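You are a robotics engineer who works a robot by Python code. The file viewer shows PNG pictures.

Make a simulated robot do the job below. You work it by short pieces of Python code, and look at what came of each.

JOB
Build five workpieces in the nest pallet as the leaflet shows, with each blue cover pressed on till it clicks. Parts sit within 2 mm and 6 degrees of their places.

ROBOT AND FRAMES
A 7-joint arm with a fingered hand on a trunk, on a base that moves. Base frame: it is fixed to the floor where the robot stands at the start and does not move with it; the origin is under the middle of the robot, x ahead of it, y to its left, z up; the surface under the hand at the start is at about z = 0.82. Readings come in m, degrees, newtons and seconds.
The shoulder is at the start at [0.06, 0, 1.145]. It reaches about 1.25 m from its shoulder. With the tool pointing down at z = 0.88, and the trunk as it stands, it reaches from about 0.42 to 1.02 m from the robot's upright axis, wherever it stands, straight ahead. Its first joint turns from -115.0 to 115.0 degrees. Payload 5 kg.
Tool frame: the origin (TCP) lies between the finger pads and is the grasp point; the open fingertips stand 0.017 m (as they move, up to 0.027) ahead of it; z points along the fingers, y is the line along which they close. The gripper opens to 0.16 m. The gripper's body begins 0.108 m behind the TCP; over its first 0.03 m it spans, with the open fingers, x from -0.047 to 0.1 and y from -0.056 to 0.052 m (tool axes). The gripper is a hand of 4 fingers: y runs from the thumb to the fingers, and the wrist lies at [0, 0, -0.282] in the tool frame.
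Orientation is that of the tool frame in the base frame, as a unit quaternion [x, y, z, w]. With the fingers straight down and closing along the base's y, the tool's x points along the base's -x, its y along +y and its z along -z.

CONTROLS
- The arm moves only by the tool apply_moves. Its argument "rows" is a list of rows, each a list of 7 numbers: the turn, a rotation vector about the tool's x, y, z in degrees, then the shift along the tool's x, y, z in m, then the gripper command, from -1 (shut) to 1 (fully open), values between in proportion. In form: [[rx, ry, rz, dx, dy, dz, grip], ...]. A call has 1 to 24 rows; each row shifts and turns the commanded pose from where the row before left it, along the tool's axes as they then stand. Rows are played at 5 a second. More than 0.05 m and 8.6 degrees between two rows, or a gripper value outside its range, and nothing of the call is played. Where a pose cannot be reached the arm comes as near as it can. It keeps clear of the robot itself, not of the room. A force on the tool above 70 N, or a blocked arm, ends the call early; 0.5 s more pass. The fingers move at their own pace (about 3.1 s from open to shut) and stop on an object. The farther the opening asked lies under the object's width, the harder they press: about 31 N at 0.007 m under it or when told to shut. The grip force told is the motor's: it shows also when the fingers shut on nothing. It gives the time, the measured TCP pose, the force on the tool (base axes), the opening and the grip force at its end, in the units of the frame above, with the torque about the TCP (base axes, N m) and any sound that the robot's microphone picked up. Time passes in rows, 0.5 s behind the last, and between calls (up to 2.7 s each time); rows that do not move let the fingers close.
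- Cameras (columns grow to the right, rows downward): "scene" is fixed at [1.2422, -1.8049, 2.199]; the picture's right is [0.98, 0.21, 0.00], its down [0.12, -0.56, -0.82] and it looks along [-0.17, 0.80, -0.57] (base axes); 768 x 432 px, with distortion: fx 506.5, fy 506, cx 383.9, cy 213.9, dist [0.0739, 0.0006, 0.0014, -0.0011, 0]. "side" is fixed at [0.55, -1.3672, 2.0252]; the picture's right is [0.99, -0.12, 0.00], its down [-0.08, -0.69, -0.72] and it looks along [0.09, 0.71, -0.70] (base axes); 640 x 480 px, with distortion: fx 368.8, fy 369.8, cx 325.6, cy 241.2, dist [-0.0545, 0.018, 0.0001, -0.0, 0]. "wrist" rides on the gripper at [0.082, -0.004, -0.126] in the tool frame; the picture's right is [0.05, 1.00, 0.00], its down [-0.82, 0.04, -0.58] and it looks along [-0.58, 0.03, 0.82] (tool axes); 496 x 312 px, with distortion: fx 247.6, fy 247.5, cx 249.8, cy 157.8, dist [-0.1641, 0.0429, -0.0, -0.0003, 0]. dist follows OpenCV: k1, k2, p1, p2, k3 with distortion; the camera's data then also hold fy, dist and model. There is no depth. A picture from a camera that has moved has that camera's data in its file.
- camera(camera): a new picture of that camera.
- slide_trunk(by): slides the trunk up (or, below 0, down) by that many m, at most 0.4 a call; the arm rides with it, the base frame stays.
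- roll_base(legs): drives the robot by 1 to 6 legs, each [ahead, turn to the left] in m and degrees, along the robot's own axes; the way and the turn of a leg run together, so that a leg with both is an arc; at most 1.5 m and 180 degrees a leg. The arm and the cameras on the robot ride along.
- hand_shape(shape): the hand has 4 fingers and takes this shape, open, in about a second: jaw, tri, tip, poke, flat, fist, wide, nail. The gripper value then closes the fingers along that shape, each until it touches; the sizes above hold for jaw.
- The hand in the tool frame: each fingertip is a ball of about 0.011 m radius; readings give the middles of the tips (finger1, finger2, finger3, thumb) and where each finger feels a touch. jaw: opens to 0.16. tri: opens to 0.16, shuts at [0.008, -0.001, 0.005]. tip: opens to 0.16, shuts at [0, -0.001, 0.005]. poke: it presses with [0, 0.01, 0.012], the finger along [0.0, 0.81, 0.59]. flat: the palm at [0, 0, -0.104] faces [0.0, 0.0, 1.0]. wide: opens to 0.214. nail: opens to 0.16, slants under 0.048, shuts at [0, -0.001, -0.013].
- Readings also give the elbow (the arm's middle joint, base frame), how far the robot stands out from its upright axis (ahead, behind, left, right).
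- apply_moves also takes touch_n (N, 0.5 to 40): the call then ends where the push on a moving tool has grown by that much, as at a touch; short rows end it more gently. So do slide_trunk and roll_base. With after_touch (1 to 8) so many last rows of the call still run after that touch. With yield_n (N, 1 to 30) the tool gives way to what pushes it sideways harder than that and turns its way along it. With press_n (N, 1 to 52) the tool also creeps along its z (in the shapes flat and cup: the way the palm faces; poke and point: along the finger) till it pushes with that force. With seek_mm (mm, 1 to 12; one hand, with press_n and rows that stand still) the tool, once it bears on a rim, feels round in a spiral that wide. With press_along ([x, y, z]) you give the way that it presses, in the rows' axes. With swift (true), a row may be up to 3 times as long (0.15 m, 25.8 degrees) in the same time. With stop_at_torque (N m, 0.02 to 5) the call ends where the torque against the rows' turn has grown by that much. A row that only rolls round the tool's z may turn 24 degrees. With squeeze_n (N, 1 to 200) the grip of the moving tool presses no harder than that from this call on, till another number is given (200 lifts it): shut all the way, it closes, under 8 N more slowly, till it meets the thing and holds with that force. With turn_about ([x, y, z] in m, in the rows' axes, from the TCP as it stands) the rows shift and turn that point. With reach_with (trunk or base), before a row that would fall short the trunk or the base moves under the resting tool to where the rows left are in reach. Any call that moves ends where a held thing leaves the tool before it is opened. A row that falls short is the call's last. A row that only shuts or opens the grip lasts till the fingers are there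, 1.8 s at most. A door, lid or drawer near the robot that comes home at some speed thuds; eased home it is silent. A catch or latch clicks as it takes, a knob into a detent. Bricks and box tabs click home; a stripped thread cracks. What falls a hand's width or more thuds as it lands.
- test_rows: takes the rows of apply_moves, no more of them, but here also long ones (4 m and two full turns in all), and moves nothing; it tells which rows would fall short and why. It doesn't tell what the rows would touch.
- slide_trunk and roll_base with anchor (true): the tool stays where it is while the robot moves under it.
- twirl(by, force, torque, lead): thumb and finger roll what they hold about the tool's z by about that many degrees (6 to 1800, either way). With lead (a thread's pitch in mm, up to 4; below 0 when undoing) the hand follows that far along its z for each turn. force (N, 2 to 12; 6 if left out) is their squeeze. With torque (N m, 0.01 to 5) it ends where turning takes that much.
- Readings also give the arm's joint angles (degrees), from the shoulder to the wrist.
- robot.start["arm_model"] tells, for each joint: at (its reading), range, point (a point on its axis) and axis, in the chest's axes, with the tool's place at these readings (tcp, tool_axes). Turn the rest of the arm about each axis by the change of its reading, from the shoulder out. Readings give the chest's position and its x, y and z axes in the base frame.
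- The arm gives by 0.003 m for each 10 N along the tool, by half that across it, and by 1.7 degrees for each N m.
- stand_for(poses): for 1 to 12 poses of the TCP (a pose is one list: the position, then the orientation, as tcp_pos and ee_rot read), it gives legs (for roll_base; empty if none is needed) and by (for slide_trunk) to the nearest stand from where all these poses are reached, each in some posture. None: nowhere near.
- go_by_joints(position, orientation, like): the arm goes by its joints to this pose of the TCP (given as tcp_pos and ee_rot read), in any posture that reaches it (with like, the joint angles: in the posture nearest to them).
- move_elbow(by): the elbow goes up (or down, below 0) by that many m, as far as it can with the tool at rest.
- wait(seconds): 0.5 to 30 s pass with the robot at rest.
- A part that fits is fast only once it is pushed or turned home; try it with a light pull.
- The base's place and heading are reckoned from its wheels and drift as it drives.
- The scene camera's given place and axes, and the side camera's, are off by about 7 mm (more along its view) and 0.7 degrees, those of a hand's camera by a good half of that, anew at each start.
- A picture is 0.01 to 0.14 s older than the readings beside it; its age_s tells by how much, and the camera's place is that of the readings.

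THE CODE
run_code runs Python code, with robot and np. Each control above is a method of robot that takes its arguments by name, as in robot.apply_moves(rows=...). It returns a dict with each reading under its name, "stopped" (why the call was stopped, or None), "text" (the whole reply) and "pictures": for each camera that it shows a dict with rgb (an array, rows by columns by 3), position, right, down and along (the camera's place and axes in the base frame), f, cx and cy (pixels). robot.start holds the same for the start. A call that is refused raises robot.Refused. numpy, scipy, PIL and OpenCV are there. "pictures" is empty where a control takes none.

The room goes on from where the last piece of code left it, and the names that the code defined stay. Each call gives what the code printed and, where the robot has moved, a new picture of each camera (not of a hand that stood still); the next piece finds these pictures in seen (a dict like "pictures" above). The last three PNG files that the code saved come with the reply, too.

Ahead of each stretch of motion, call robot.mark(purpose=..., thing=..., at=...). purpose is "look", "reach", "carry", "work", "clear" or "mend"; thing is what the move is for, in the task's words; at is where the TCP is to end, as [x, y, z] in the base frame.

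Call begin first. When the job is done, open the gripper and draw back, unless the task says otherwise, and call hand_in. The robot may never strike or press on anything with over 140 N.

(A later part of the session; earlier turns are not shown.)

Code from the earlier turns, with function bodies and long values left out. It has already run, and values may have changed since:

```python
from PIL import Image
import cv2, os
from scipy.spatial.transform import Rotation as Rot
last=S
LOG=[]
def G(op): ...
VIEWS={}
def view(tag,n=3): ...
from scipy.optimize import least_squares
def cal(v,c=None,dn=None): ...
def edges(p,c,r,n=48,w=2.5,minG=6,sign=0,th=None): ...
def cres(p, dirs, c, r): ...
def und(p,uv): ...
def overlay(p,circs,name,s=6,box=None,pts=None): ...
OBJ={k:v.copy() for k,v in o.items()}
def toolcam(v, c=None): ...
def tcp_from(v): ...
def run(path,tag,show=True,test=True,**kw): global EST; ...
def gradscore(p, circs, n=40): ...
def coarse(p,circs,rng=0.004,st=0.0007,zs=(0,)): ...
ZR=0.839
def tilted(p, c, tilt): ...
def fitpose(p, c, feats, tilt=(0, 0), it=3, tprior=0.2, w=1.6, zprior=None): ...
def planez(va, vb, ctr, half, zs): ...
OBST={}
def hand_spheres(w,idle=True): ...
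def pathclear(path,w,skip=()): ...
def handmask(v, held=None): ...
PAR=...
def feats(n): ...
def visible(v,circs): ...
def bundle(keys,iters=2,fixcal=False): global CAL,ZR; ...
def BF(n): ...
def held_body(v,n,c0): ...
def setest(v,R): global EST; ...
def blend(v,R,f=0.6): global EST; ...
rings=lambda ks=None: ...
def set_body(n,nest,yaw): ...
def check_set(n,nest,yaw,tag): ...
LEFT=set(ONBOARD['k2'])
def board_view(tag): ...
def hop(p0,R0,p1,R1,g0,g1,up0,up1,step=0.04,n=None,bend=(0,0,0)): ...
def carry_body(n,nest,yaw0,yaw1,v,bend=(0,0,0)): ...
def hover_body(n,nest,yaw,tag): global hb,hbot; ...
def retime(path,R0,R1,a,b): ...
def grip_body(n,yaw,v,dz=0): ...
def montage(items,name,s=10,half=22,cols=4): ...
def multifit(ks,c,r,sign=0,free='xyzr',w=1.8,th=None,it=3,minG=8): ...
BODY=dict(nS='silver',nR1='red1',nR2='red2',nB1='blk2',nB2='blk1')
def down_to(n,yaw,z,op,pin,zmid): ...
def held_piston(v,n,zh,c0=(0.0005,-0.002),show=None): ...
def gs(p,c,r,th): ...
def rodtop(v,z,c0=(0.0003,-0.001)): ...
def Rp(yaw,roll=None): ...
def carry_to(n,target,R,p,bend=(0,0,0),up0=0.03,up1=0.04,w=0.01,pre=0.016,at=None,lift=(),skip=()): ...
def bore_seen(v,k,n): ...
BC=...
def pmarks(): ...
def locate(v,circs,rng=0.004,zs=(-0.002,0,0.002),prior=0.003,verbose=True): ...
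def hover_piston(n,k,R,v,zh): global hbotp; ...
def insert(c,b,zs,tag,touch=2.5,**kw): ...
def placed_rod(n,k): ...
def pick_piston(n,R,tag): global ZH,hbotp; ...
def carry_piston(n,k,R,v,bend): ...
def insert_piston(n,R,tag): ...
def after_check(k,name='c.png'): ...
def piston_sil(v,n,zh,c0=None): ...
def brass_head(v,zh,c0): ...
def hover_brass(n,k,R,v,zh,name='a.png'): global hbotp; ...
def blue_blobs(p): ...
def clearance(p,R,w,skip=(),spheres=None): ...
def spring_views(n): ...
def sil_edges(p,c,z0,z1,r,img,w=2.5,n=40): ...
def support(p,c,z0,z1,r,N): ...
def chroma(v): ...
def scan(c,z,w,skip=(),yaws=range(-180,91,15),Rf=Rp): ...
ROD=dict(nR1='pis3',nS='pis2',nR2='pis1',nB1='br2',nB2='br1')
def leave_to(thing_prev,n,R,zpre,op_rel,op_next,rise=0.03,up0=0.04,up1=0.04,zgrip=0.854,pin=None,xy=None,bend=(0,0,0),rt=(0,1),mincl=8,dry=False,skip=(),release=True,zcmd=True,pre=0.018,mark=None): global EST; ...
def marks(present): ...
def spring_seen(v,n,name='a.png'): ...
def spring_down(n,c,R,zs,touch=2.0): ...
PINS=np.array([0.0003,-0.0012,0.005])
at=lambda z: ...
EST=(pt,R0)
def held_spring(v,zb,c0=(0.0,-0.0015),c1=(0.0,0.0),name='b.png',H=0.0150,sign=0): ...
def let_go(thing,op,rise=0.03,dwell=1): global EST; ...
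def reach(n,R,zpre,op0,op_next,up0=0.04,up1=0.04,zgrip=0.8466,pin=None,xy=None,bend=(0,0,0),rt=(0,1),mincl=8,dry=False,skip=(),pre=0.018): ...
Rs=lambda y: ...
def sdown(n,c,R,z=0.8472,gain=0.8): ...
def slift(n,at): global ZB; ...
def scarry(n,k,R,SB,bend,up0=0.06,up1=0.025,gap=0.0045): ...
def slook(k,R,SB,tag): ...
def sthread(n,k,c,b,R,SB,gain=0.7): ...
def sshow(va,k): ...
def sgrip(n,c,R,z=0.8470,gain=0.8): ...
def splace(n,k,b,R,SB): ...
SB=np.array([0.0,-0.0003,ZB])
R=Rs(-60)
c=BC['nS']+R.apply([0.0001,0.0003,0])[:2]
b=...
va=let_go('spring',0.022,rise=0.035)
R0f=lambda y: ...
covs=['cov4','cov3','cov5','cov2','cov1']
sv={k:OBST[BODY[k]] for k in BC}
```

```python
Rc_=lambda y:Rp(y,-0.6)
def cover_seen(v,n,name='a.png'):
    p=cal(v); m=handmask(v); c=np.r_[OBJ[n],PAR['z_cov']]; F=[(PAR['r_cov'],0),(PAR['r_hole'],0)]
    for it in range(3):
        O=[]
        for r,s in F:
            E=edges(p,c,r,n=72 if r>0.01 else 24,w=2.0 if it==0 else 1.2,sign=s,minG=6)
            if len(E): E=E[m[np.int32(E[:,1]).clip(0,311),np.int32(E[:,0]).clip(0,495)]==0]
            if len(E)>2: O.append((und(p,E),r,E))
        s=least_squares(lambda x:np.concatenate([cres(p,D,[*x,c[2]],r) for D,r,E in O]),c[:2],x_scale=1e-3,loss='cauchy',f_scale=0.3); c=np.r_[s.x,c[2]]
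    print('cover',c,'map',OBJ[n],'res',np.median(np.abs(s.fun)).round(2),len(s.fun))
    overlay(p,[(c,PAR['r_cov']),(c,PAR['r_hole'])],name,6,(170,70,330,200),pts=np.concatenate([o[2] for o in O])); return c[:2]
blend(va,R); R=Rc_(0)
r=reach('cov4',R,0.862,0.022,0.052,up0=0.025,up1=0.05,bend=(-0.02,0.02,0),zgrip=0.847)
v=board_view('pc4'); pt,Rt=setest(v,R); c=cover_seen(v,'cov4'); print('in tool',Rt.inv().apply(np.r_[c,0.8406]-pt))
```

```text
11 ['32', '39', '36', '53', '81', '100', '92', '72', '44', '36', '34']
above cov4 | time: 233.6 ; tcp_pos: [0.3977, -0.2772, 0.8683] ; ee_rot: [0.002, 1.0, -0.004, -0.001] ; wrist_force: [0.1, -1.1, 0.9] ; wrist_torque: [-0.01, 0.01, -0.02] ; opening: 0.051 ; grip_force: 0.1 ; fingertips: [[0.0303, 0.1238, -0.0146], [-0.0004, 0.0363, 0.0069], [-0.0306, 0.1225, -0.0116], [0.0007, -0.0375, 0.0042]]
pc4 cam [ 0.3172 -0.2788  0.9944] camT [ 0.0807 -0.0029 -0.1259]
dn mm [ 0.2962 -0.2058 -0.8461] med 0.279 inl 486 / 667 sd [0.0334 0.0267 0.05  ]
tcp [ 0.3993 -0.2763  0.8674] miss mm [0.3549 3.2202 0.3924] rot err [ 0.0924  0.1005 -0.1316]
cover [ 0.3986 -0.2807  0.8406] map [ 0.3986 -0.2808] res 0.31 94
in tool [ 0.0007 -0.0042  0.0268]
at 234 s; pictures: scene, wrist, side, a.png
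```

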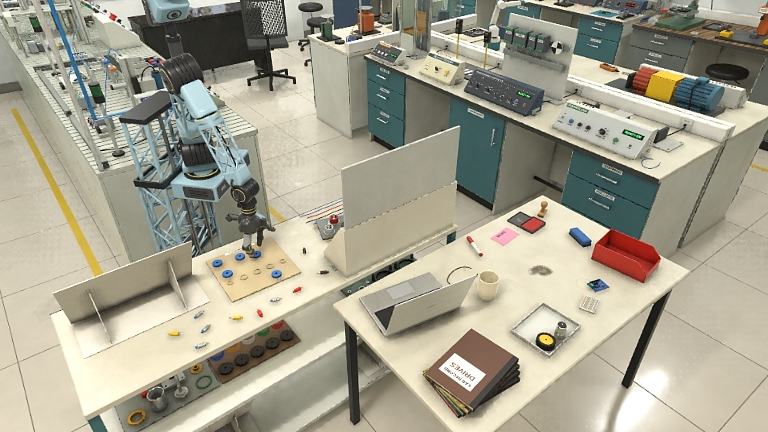

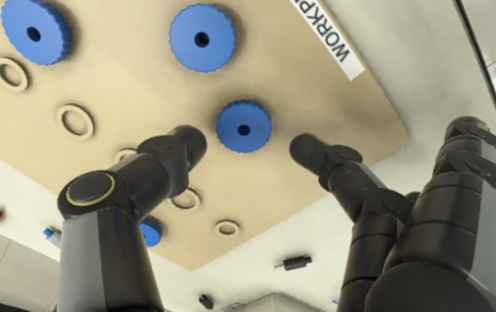

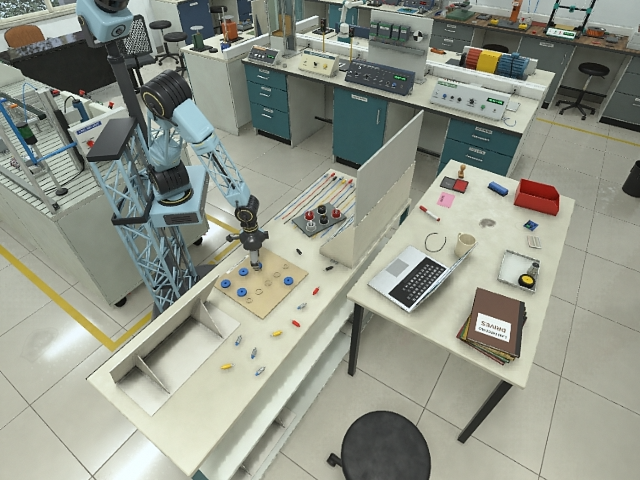

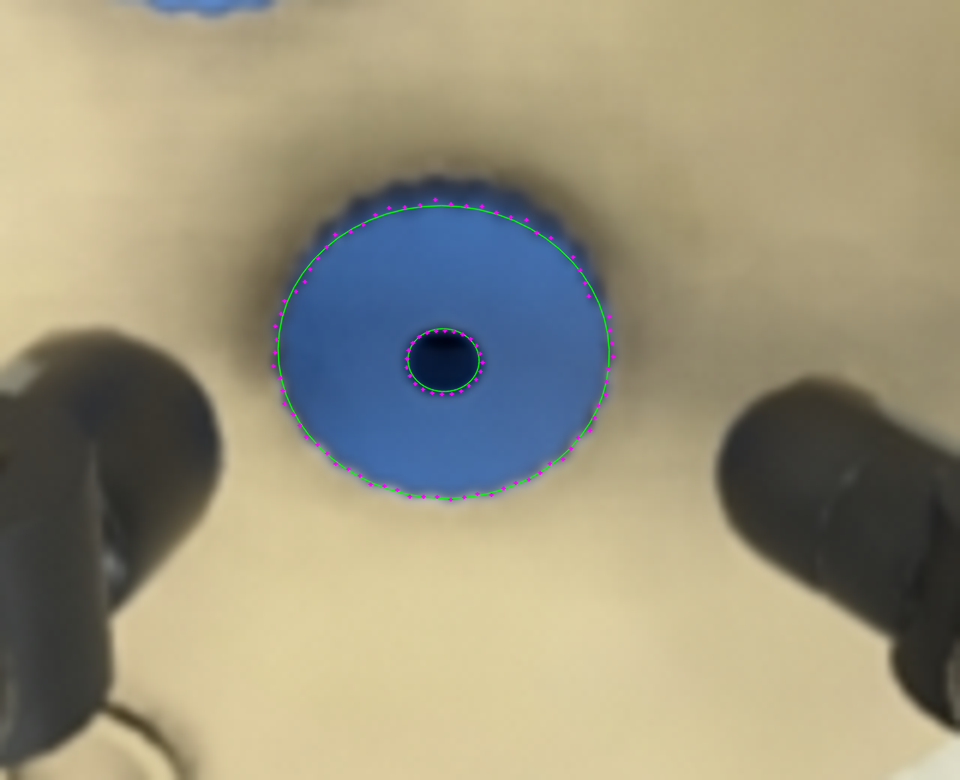

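```python
def cdown(n,c,R,gain=0.8,zs=(0.858,0.852,0.849,0.8475,0.8462,0.845),touch=2.5):
    pt,R0=EST; cur_=(pt+R.apply(PINS))[:2]; cc=cur_+gain*(c-cur_)
    at=lambda z:np.r_[cc,z-0.005]-R.apply(PINS)
    r=run([(at(z),R,G(0.052)) for z in zs],'down '+n,touch_n=touch)
    v=board_view('g'+n); pt,Rt=setest(v,R); c2=cover_seen(v,n); q=Rt.inv().apply(np.r_[c2,0.8406]-pt); print('in tool',q)
    return v,q
v,q=cdown('cov4',c,R)
```

```text
down cov4 | time: 235.7 ; tcp_pos: [0.3971, -0.281, 0.8483] ; ee_rot: [0.002, 1.0, -0.004, -0.001] ; wrist_force: [-0.7, -1.1, 1.4] ; wrist_torque: [0.02, 0.05, 0.02] ; opening: 0.0509 ; grip_force: 0.1 ; fingertips: [[0.0303, 0.1238, -0.0146], [0.0002, 0.0359, 0.0055], [-0.0306, 0.1225, -0.0116], [0.0007, -0.0375, 0.0042]] ; touch: [-, [-0.0027, 0.0358, 0.0192], -, -] ; stopped in row 6: the force on the tool changed by as much as was asked; the commanded pose now lies on the row's line, as far along as the tool got
gcov4 cam [ 0.316  -0.2823  0.9745] camT [ 0.0813 -0.0026 -0.126 ]
dn mm [ 0.4364 -0.0263 -1.4767] med 0.236 inl 393 / 579 sd [0.0276 0.0236 0.0404]
tcp [ 0.3983 -0.2796  0.8469] miss mm None rot err [ 0.1106  0.0558 -0.1068]
cover [ 0.3986 -0.2807  0.8406] map [ 0.3986 -0.2808] res 0.35 94
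in tool [-0.0003 -0.0011  0.0063]
at 236 s; pictures: scene, wrist, side, a.png
```

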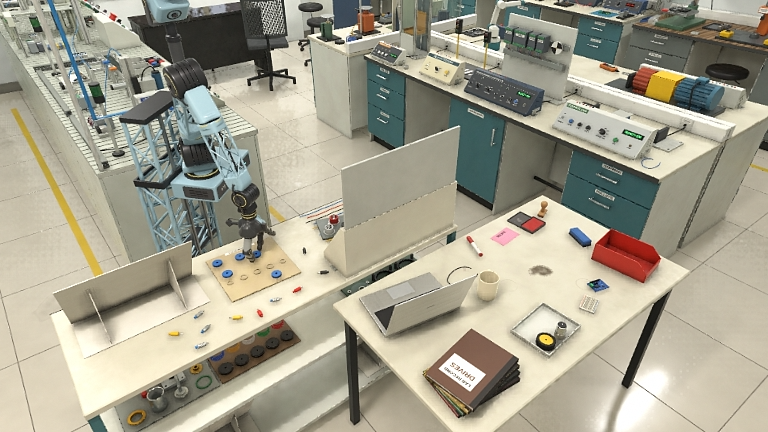

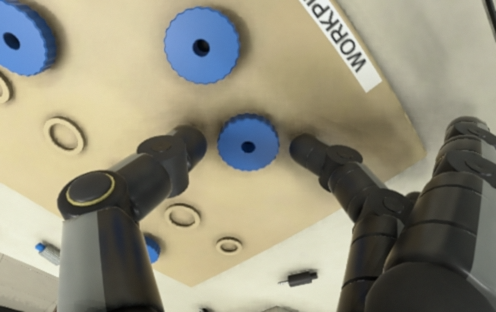

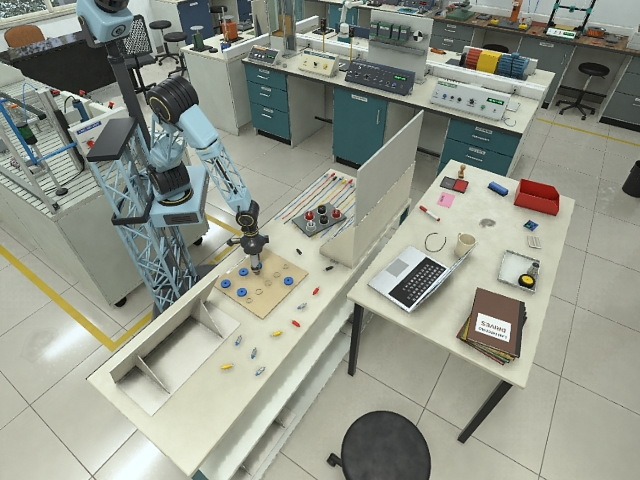

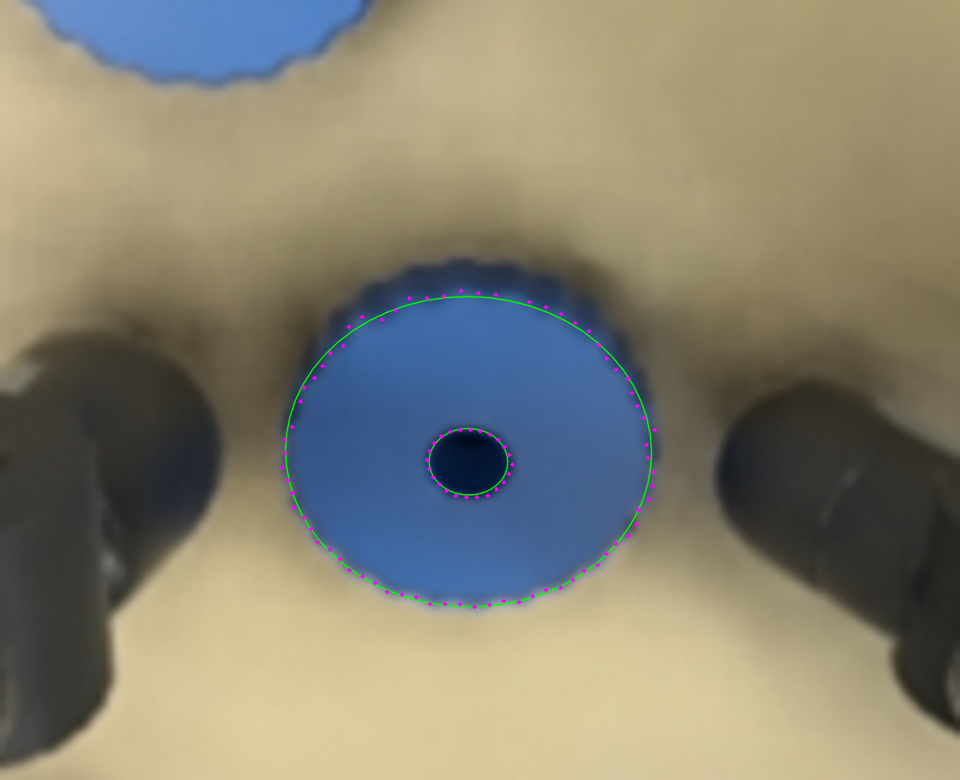

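```python
pt=EST[0]
r=run([(pt,R,-1)]*2,'close',squeeze_n=5,press_n=3)
v=board_view('cc4'); pt,Rt=setest(v,R); c2=cover_seen(v,'cov4'); print('in tool',Rt.inv().apply(np.r_[c2,0.8406]-pt))
```

```text
close | time: 237.9 ; tcp_pos: [0.3973, -0.2805, 0.8466] ; ee_rot: [0.002, 1.0, -0.005, -0.001] ; wrist_force: [-0.4, 0.0, 2.6] ; mean force: [-0.42, -0.02, 2.94] ; wrist_torque: [0.0, -0.01, -0.02] ; opening: 0.0363 ; grip_force: 5.0 ; fingertips: [[0.0296, 0.102, 0.0011], [0.0003, 0.0284, 0.006], [-0.0297, 0.1033, 0.0001], [0.0004, -0.0299, 0.0043]] ; touch: [-, [-0.0001, 0.0225, 0.0092], -, [-0.0011, -0.021, 0.0079]]
cc4 cam [ 0.3169 -0.2841  0.9724] camT [ 0.0806 -0.0052 -0.1256]
dn mm [-0.2134  1.6646 -0.151 ] med 0.315 inl 334 / 541 sd [0.0344 0.0316 0.0544]
tcp [ 0.3985 -0.2798  0.8461] miss mm None rot err [ 0.0815  0.0955 -0.1476]
cover [ 0.3987 -0.2802  0.8406] map [ 0.3986 -0.2808] res 0.35 71
in tool [-0.0002 -0.0003  0.0055]
at 238 s; pictures: scene, wrist, side, a.png
```

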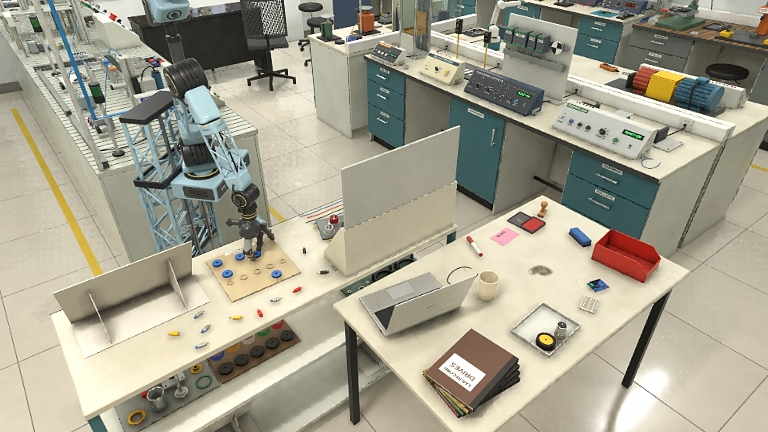

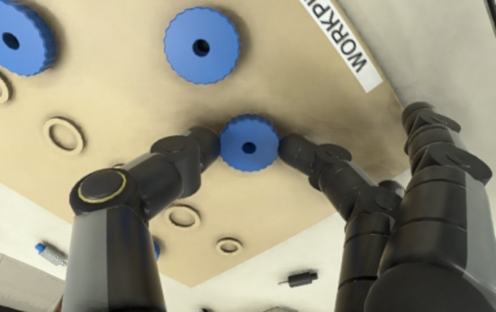

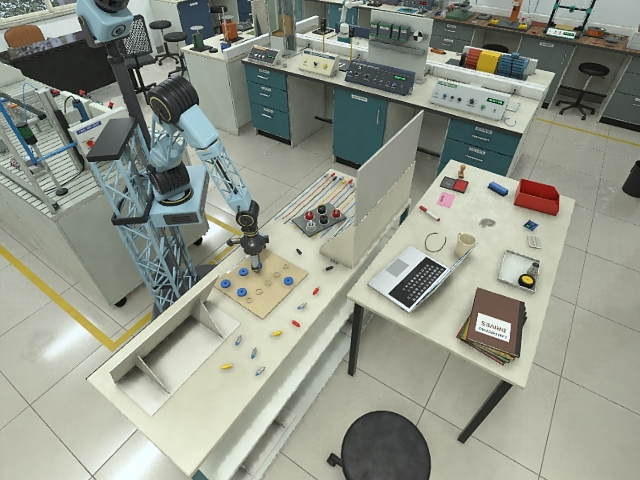

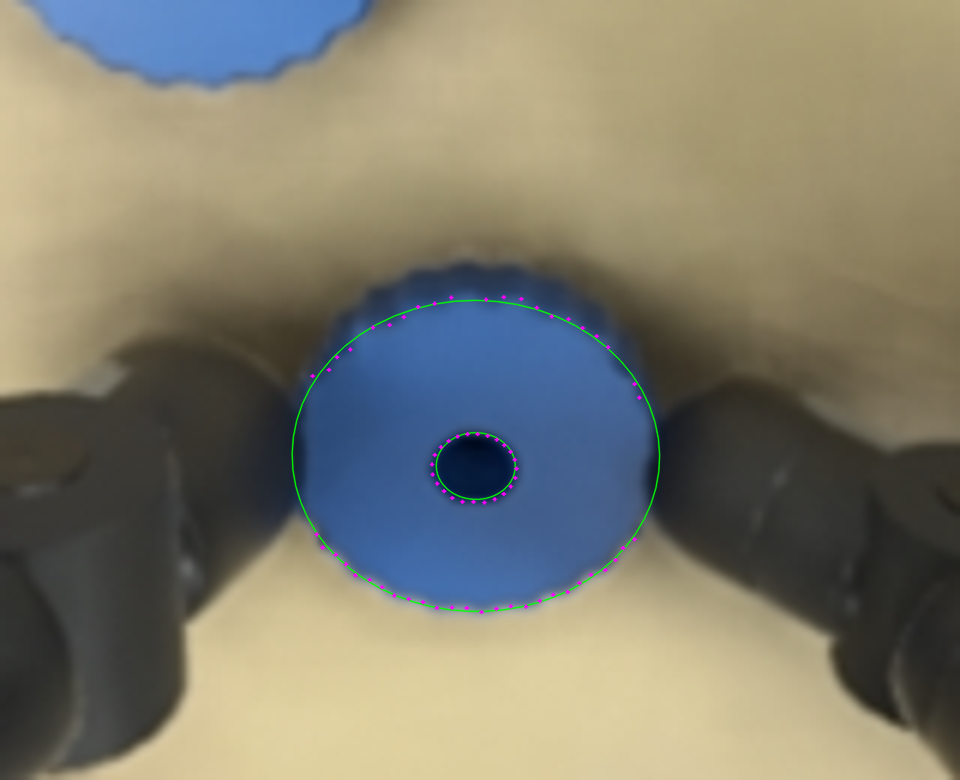

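```python
def held_cover(v,z0=0.0058,c0=(0,-0.0005),name='b.png',free_tilt=True,use_hole=True):
    # pose of the held cover in the tool frame: top centre and axis (pointing down, away from the hand)
    t=toolcam(v); m=handmask(v); x=np.array([*c0,z0,0,0.])
    def circ3(x,dz,r,th):
        Rr=Rot.from_rotvec([x[3],x[4],0]); return x[:3]+Rr.apply(np.c_[r*np.cos(th),r*np.sin(th),np.full(len(th),dz)])
    def local(x):
        Rr=Rot.from_rotvec([x[3],x[4],0]).inv(); q=dict(t); q['position']=Rr.apply(t['position']-x[:3])
        for k_ in('right','down','along'): q[k_]=Rr.apply(t[k_])
        return q
    F=[(0,RCOV,np.radians(np.linspace(110,250,57)),1.0),(0,RCOV,np.radians(np.linspace(-65,65,53)),0.7),(HFL,RCOV,np.radians(np.linspace(-55,55,45)),0.7)]
    if use_hole: F.append((0,RHOLE,np.radians(np.linspace(0,360,30,endpoint=False)),1.3))
    for it in range(3):
        q=local(x); O=[]
        for dz,r,th,wt in F:
            E=edges(q,np.array([0,0,dz]),r,n=len(th),w=2.0 if it==0 else 1.4,th=th,sign=0,minG=4)
            if len(E)>2: O.append((und(q,E),dz,r,E,wt))
        def f(y):
            q=local(y); return np.r_[np.concatenate([wt*cres(q,D,[0,0,dz],r) for D,dz,r,E,wt in O]),(y[2]-z0)/0.002*0.3,y[3:]/(0.1 if free_tilt else 0.001)*0.3]
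        s=least_squares(f,x,x_scale=[1e-3]*3+[0.02]*2,loss='soft_l1',f_scale=0.5); x=s.x
    cov=np.linalg.inv(s.jac.T@s.jac)*0.35**2
    print('held top',x[:3],'tilt deg',np.degrees(x[3:]),'sd',np.sqrt(np.diag(cov))[:3]*1e3,np.degrees(np.sqrt(np.diag(cov))[3:]),'res',np.median(np.abs(s.fun)).round(2))
    if name: overlay(local(x),[([0,0,0],RCOV),([0,0,0],RHOLE),([0,0,HFL],RCOV)],name,10,(205,100,295,185),pts=np.concatenate([o[3] for o in O]))
    return x
RCOV=0.0195; RHOLE=0.0043; HFL=0.008
x_open=held_cover(VIEWS['gcov4'],0.0063,name=None); x_on=held_cover(v,0.0055,name='c.png')
robot.mark(purpose='carry',thing='blue cover',at=[*map(float,BC['nB1']),0.878])
pt=EST[0]
r=run([(pt+[0,0,d],R,-1) for d in (0.003,0.007,0.013)],'lift')
LEFT.discard('cov4')
v=view('tc4'); x=held_cover(v,0.0058)
```

```text
held top [ 0.0004 -0.001   0.0053] tilt deg [-0.0454  1.2396] sd [0.1938 0.0433 0.3351] [0.3813 0.381 ] res 0.27
held top [ 0.0006 -0.0005  0.0039] tilt deg [-0.9472  2.3161] sd [0.1977 0.0427 0.3389] [0.3618 0.3728] res 0.25
lift | time: 238.9 ; tcp_pos: [0.3963, -0.2819, 0.8582] ; ee_rot: [0.002, 1.0, -0.005, -0.001] ; wrist_force: [-0.7, -1.2, -0.5] ; wrist_torque: [-0.02, 0.0, 0.0] ; opening: 0.0361 ; grip_force: 5.4 ; fingertips: [[0.03, 0.1, 0.002], [0.0003, 0.0284, 0.006], [-0.03, 0.1011, 0.0006], [0.0004, -0.0299, 0.0043]] ; touch: [-, [0.0007, 0.0206, 0.0058], -, [-0.0016, -0.0203, 0.0066]]
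tc4 cam [ 0.3171 -0.2824  0.9866] camT [ 0.0795 -0.0021 -0.1282]
held top [ 0.0005 -0.0005  0.0046] tilt deg [-1.1644  1.2896] sd [0.1888 0.0456 0.328 ] [0.3908 0.3733] res 0.25
at 239 s; pictures: scene, wrist, side, c.png, b.png
```

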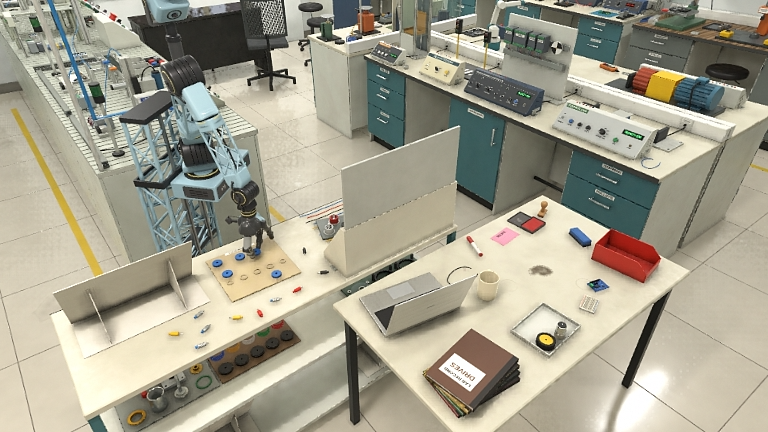

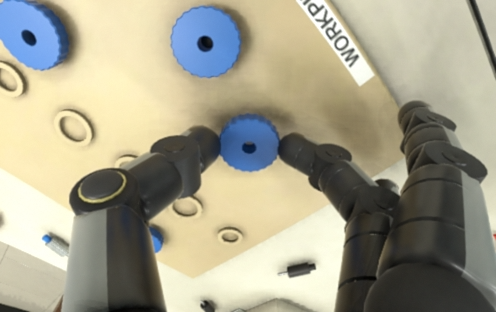

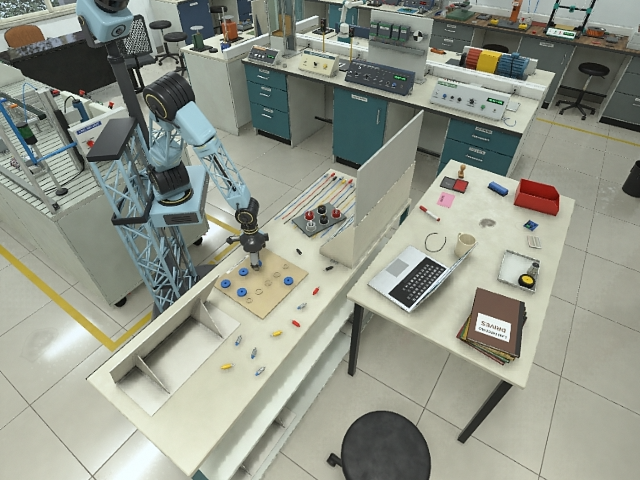

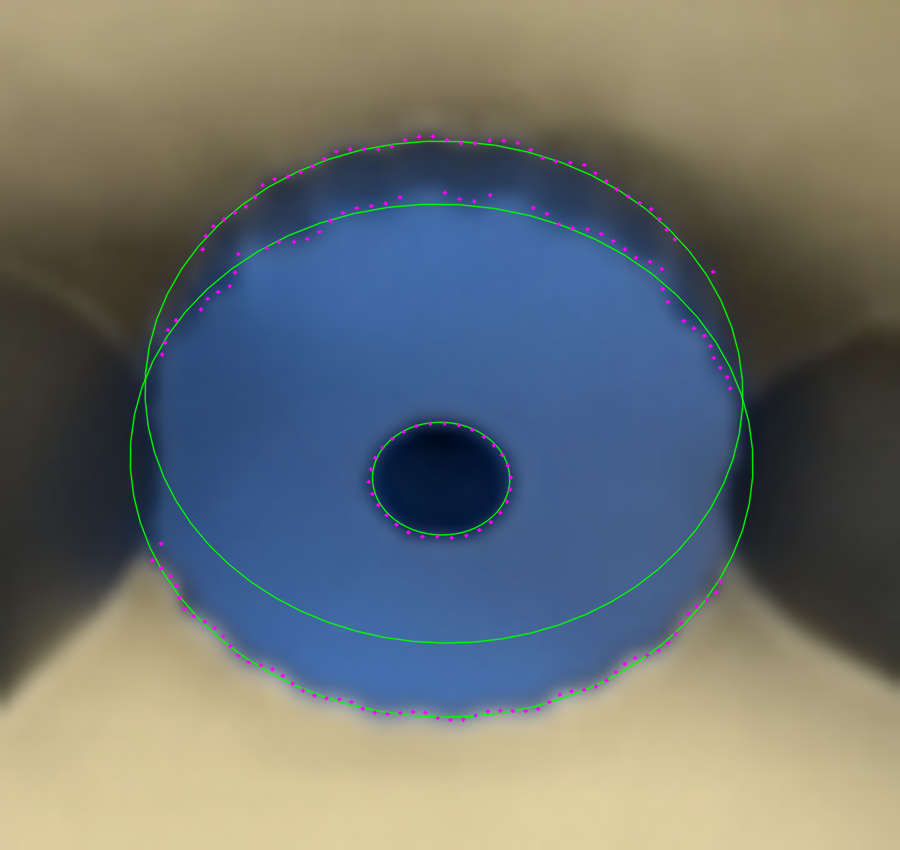

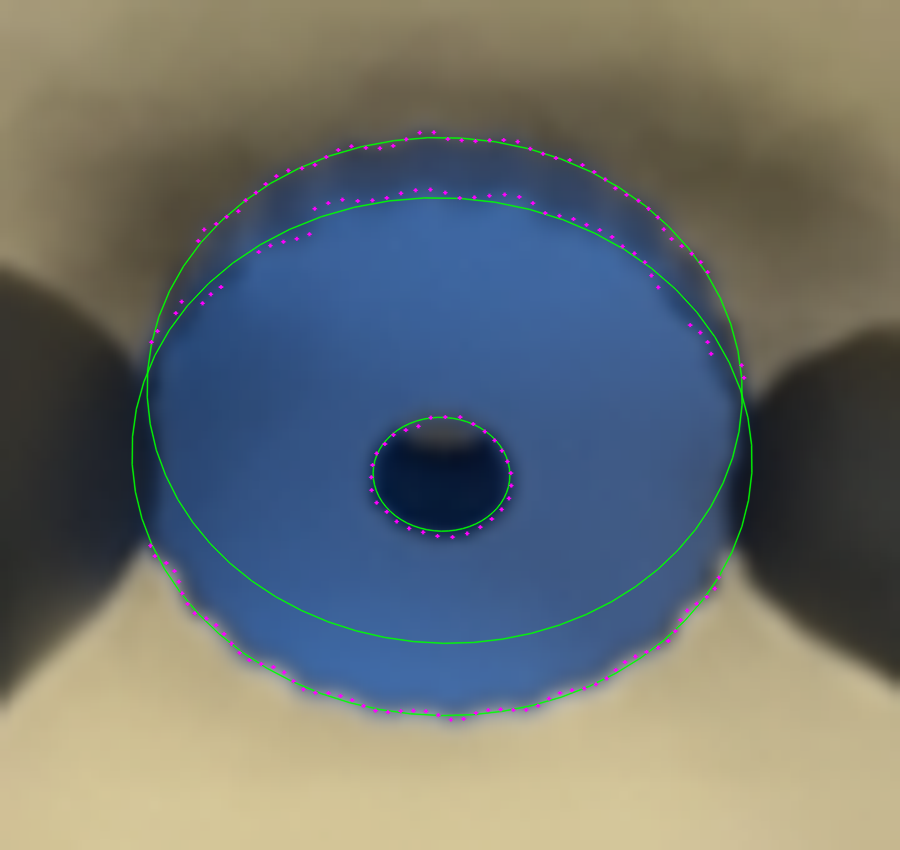

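```python
def clook(k,R,CT,tag,name='a.png'):
    v=view(tag); ax=R.inv().apply([0,0,-1.]); v['held']=[(CT,0.0202),(CT+ax*0.008,0.0202)]
    locate(v,visible(v,pmarks())); pt,Rt=setest(v,R); b=pt+Rt.apply(CT+ax*0.0124); print('cover bottom world',b,'off mm',(b[:2]-BC[k])*1e3,'top z',b[2]+0.0124)
    overlay(cal(v),[([*BC[k],0.8845],0.0036),([*BC[k],0.864],0.0199),([*BC[k],ZR],0.025),(b,0.0043),(b+[0,0,0.0124],0.0043)],name,8,(190,65,310,190))
    return v,b
def ccarry(n,k,R,CT,bend,up0=0.07,up1=0.025,gap=0.0045,lift=(0.012,)):
    CB=CT+R.inv().apply([0,0,-0.0124])
    p=np.r_[BC[k],0.8845+gap]-R.apply(CB)
    print('place clearance',clearance(np.r_[p[:2],0.878],R,0.04,(n,ROD[k],BODY[k])))
    r=carry_to(n,k,R,p,bend=bend,up0=up0,up1=up1,w=0.04,pre=0.014,at=[*p[:2],0.878],lift=lift)
    return clook(k,R,CT,'h'+n)
v['held']=[(np.array([0,0,0.006]),0.0202),(np.array([0,0,0.014]),0.0202)]; locate(v,visible(v,marks(LEFT))); blend(v,R)
CT=np.array([-0.0003,-0.0004,0.0060])
v,b=ccarry('cov4','nB1',R,CT,bend=(-0.02,0.03,0))
x=held_cover(v,0.0058)
```

```text
dn mm [-0.0508  0.3922 -1.5549] med 0.254 inl 366 / 514 sd [0.0302 0.0323 0.0527]
place clearance (np.float64(0.004543145498954085), 'blk1')
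14 ['0.871', '0.902', '0.917', '0.926', '0.932', '0.936', '0.938', '0.939', '0.939', '0.938', '0.935', '0.921', '0.912', '0.907'] ['34', '66', '85', '92', '99', '87', '69', '52', '37', '42', '33', '29', '21', '19']
carry cov4 | time: 242.0 ; tcp_pos: [0.7171, -0.0302, 0.9076] ; ee_rot: [-0.001, 1.0, -0.005, 0.0] ; wrist_force: [0.5, -0.1, -0.1] ; wrist_torque: [-0.01, 0.02, -0.04] ; opening: 0.0361 ; grip_force: 4.9 ; fingertips: [[0.03, 0.1, 0.002], [0.0003, 0.0284, 0.006], [-0.03, 0.1011, 0.0006], [0.0004, -0.0299, 0.0043]] ; touch: [-, [0.0001, 0.0195, 0.0064], -, [-0.0018, -0.0205, 0.0084]]
hcov4 cam [ 0.6367 -0.0347  1.0346] camT [ 0.0804 -0.0056 -0.1269]
dn mm [ 0.4675  0.3253 -0.3978] med 0.199 inl 247 / 311 sd [0.034 0.024 0.081]
tcp [ 0.719  -0.0313  0.908 ] miss mm [-0.1393  1.7272  0.6462] rot err [0.0053 0.088  0.2608]
cover bottom world [ 0.7192 -0.0318  0.8896] off mm [-0.1654  1.7303] top z 0.9020456694464664
held top [ 0.0009 -0.0008  0.0039] tilt deg [-3.4726  1.1916] sd [0.1927 0.045  0.3323] [0.3771 0.3792] res 0.25
at 242 s; pictures: scene, wrist, side, a.png, b.png
```

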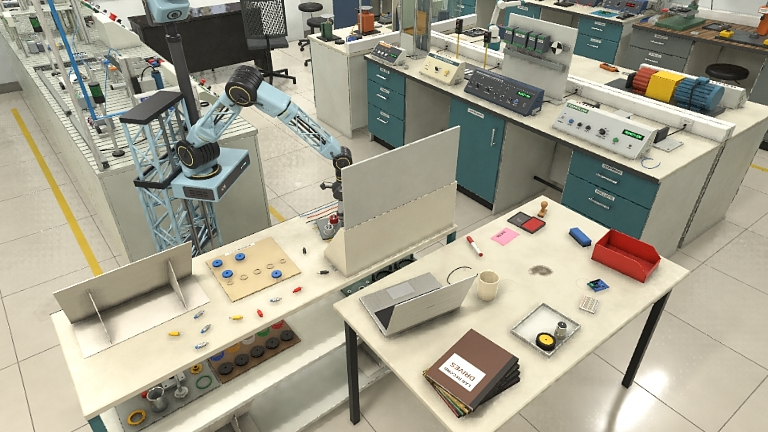

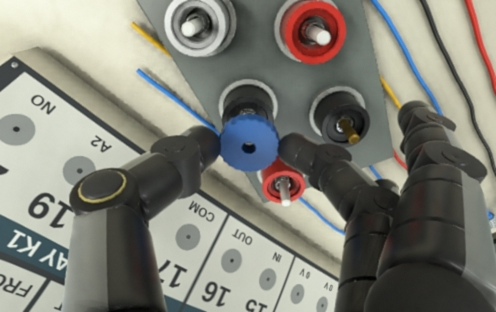

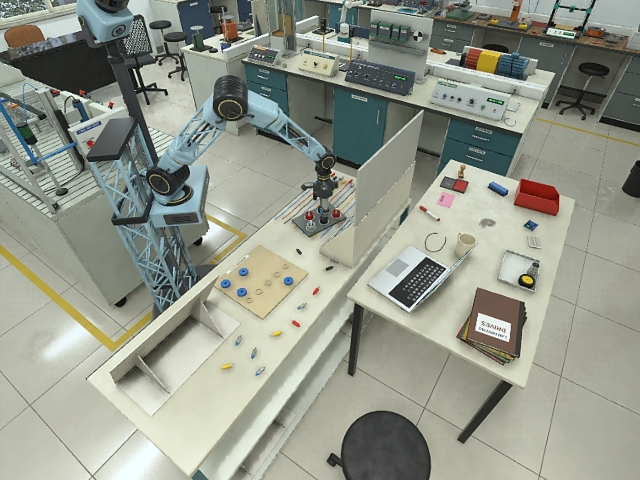

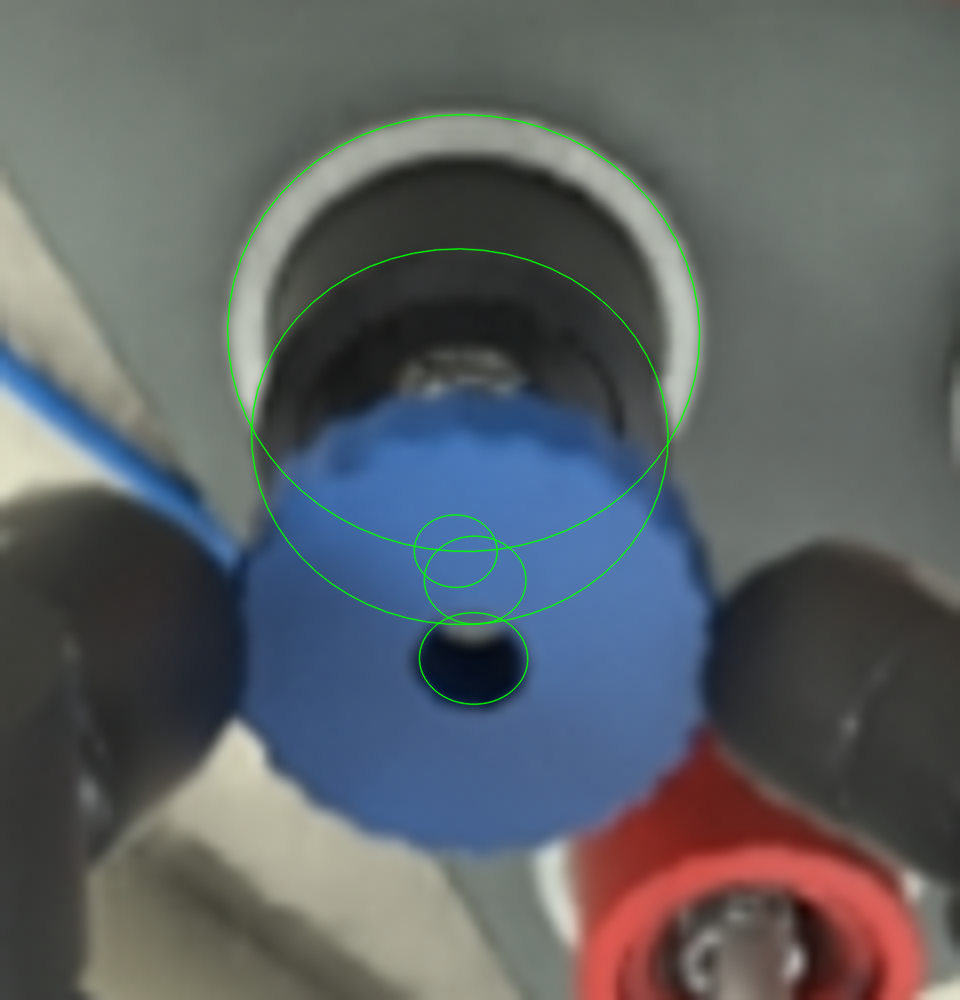

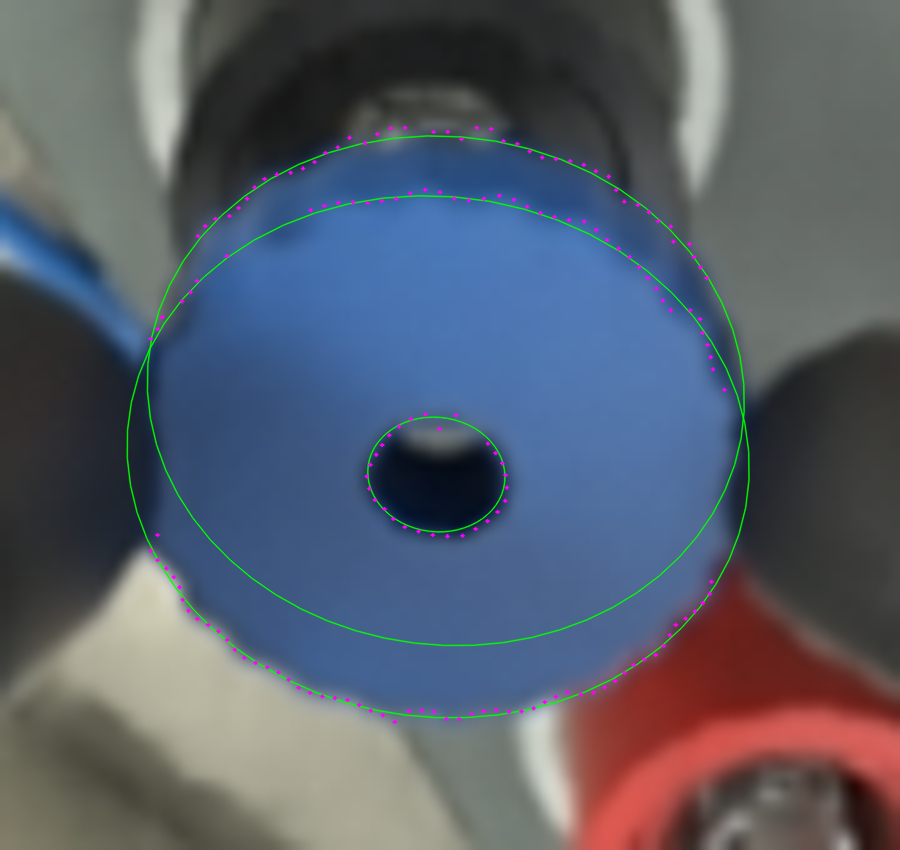

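```python
def blueness(v):
    a=v['rgbf']; return (a[...,2]-0.5*(a[...,0]+a[...,1]))/(a.sum(-1)/3+20)
def cmp(va,vb,name,box=(210,105,290,180),s=12):
    out=[]
    for v_ in (va,vb):
        g=blueness(v_)[box[1]:box[3],box[0]:box[2]]; g=cv2.resize(g.astype(np.float32),None,fx=s,fy=s,interpolation=cv2.INTER_CUBIC); out.append(np.clip((g+0.2)/0.8,0,1))
    Image.fromarray(np.uint8(np.dstack([out[0],out[1],out[1]])*255)).save(name)
cmp(VIEWS['tc4'],VIEWS['hcov4'],'a.png'); cmp(VIEWS['cc4'],VIEWS['tc4'],'b.png')
for t in ['cc4','tc4','hcov4']:
    print(t,VIEWS[t]['r']['touch'])
v2=view('hcov4b',8); held_cover(v2,0.0058,name=None)
r=robot.camera(camera='wrist'); print(r['text'])
```

```text
cc4 [None, [-0.0001, 0.0225, 0.0092], None, [-0.0011, -0.021, 0.0079]]
tc4 [None, [0.0007, 0.0206, 0.0058], None, [-0.0016, -0.0203, 0.0066]]
hcov4 [None, [0.0001, 0.0195, 0.0064], None, [-0.0018, -0.0205, 0.0084]]
hcov4b cam [ 0.6367 -0.0347  1.0346] camT [ 0.0804 -0.0056 -0.1269]
held top [ 0.0009 -0.0008  0.0039] tilt deg [-3.5201  1.1651] sd [0.192  0.0455 0.3309] [0.3824 0.3769] res 0.24
taken
at 242 s; pictures: a.png, b.png
```

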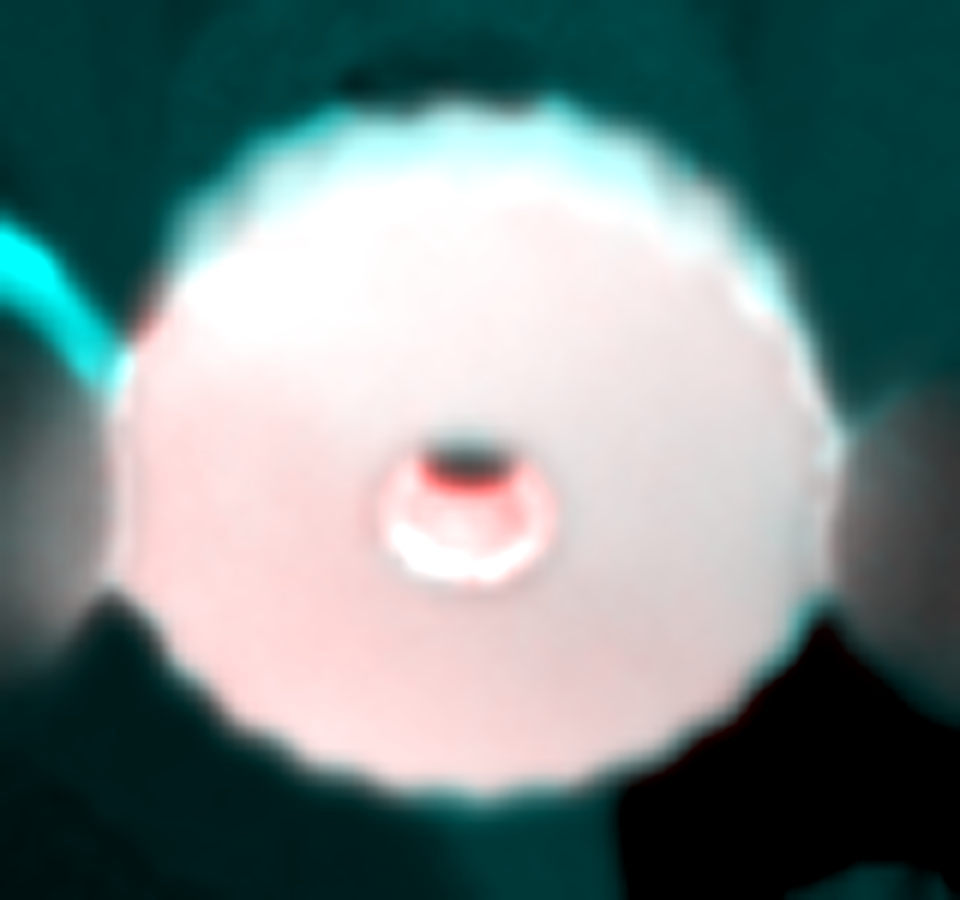

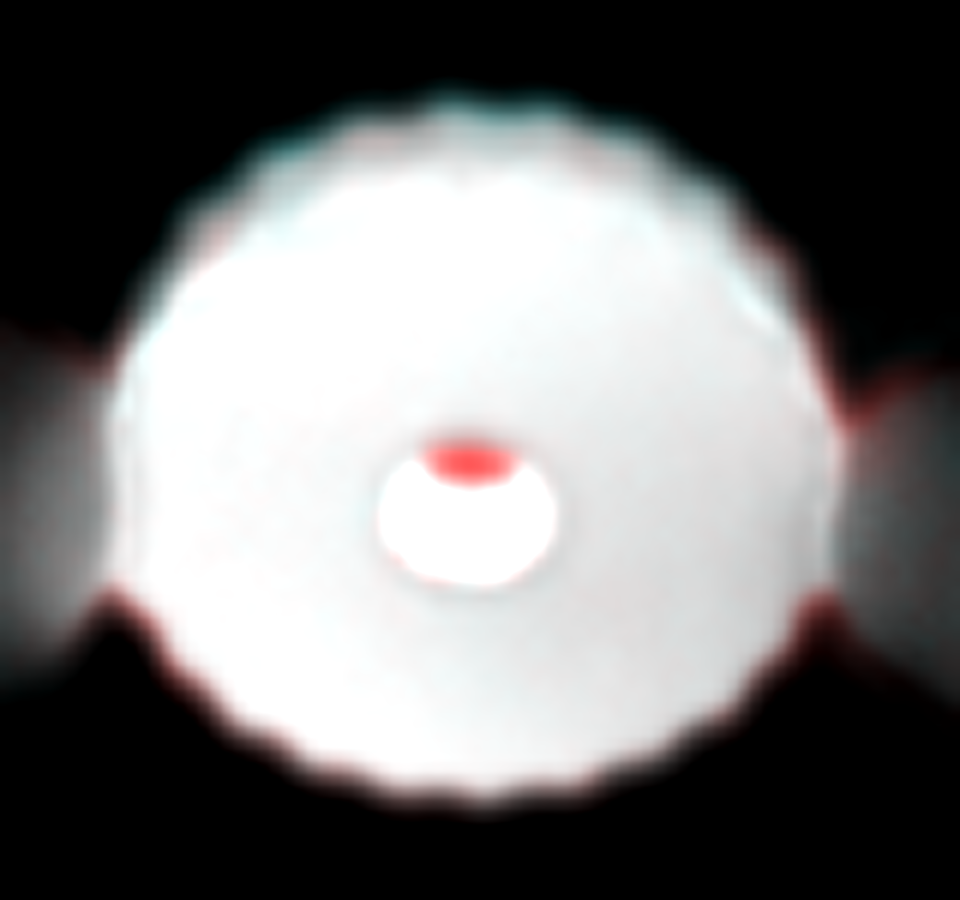

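```python
def cmove(c,b,CB,R1,zs,tag,touch=2.5,**kw):
    # move the held point CB (tool frame, now at b) to xy c through heights zs, with orientation R1
    pt,R0=EST; o=(pt+R0.apply(CB))-b
    return run([(np.r_[c,z]+o-R1.apply(CB),R1,-1) for z in zs],tag,touch_n=touch,**kw)
CT=np.array([-0.0003,-0.0007,0.0064]); R1=Rp(0,-2.4); CB=CT+R1.inv().apply([0,0,-0.0124])
pt,Rt=tcp_from(v); b=pt+Rt.apply(CB); c=BC['nB1']+R.apply([0.0001,0.0004,0])[:2]; print(b,c)
cmove(b[:2]+0.75*(c-b[:2]),b,CB,R1,[0.8877,0.8863],'align',touch=2.0); R=R1
v,b=clook('nB1',R,CT,'alc4'); x=held_cover(v,0.0058)
if np.linalg.norm(c-b[:2])<0.0011 and not last['stopped']:
    cmove(b[:2]+0.6*(c-b[:2]),b,CB,R,[0.885,0.883,0.881,0.878,0.874,0.870,0.867],'thread',touch=2.5)
    v,b=clook('nB1',R,CT,'ic4'); x=held_cover(v,0.0058,use_hole=False)
```

```text
[ 0.7192 -0.0317  0.8893] [ 0.7193 -0.0331]
align | time: 242.9 ; tcp_pos: [0.7149, -0.0319, 0.9058] ; ee_rot: [-0.002, 1.0, -0.022, 0.003] ; wrist_force: [0.8, -0.7, 0.0] ; wrist_torque: [-0.01, -0.02, -0.01] ; opening: 0.0361 ; grip_force: 4.9 ; fingertips: [[0.03, 0.1, 0.002], [0.0003, 0.0284, 0.006], [-0.03, 0.1011, 0.0006], [0.0004, -0.0299, 0.0043]] ; touch: [-, [-0.0004, 0.0193, 0.0064], -, [-0.0023, -0.0198, 0.0076]]
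alc4 cam [ 0.6343 -0.0307  1.031 ] camT [ 0.0799 -0.004  -0.1256]
dn mm [ 0.4665 -0.6228  0.0229] med 0.181 inl 237 / 308 sd [0.0324 0.0231 0.0761]
tcp [ 0.7178 -0.0325  0.9057] miss mm [-1.1875 -0.7081  0.5929] rot err [-0.1255 -0.4789  0.2696]
cover bottom world [ 0.7183 -0.0335  0.8869] off mm [-1.1155  0.0035] top z 0.8992987200454844
held top [ 0.0006 -0.0008  0.0042] tilt deg [-3.6607  1.4725] sd [0.1945 0.0415 0.3322] [0.3717 0.3657] res 0.25
thread | time: 244.8 ; tcp_pos: [0.7183, -0.035, 0.8865] ; ee_rot: [-0.002, 1.0, -0.022, 0.003] ; wrist_force: [0.3, 0.6, -0.7] ; wrist_torque: [0.0, -0.01, -0.01] ; opening: 0.0361 ; grip_force: 4.9 ; fingertips: [[0.03, 0.1, 0.002], [0.0003, 0.0284, 0.006], [-0.03, 0.1011, 0.0006], [0.0004, -0.0299, 0.0043]] ; touch: [-, [-0.0003, 0.0207, 0.0058], -, [-0.0019, -0.0212, 0.008]]
ic4 cam [ 0.6363 -0.0313  1.0109] camT [ 0.0812 -0.0015 -0.1249]
dn mm [ 1.0945 -1.3022  0.4457] med 0.221 inl 202 / 280 sd [0.0311 0.0232 0.0676]
tcp [ 0.7201 -0.0336  0.8857] miss mm [ 1.6545 -1.3326 -0.0206] rot err [-0.0549 -0.3126  0.2909]
cover bottom world [ 0.7205 -0.0346  0.867 ] off mm [ 1.0941 -1.0681] top z 0.8793768755681385
held top [ 0.0005 -0.001   0.0047] tilt deg [-3.9815  1.2354] sd [0.2117 0.0669 0.3747] [0.4258 0.4207] res 0.24
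at 245 s; pictures: scene, wrist, side, a.png, b.png
```

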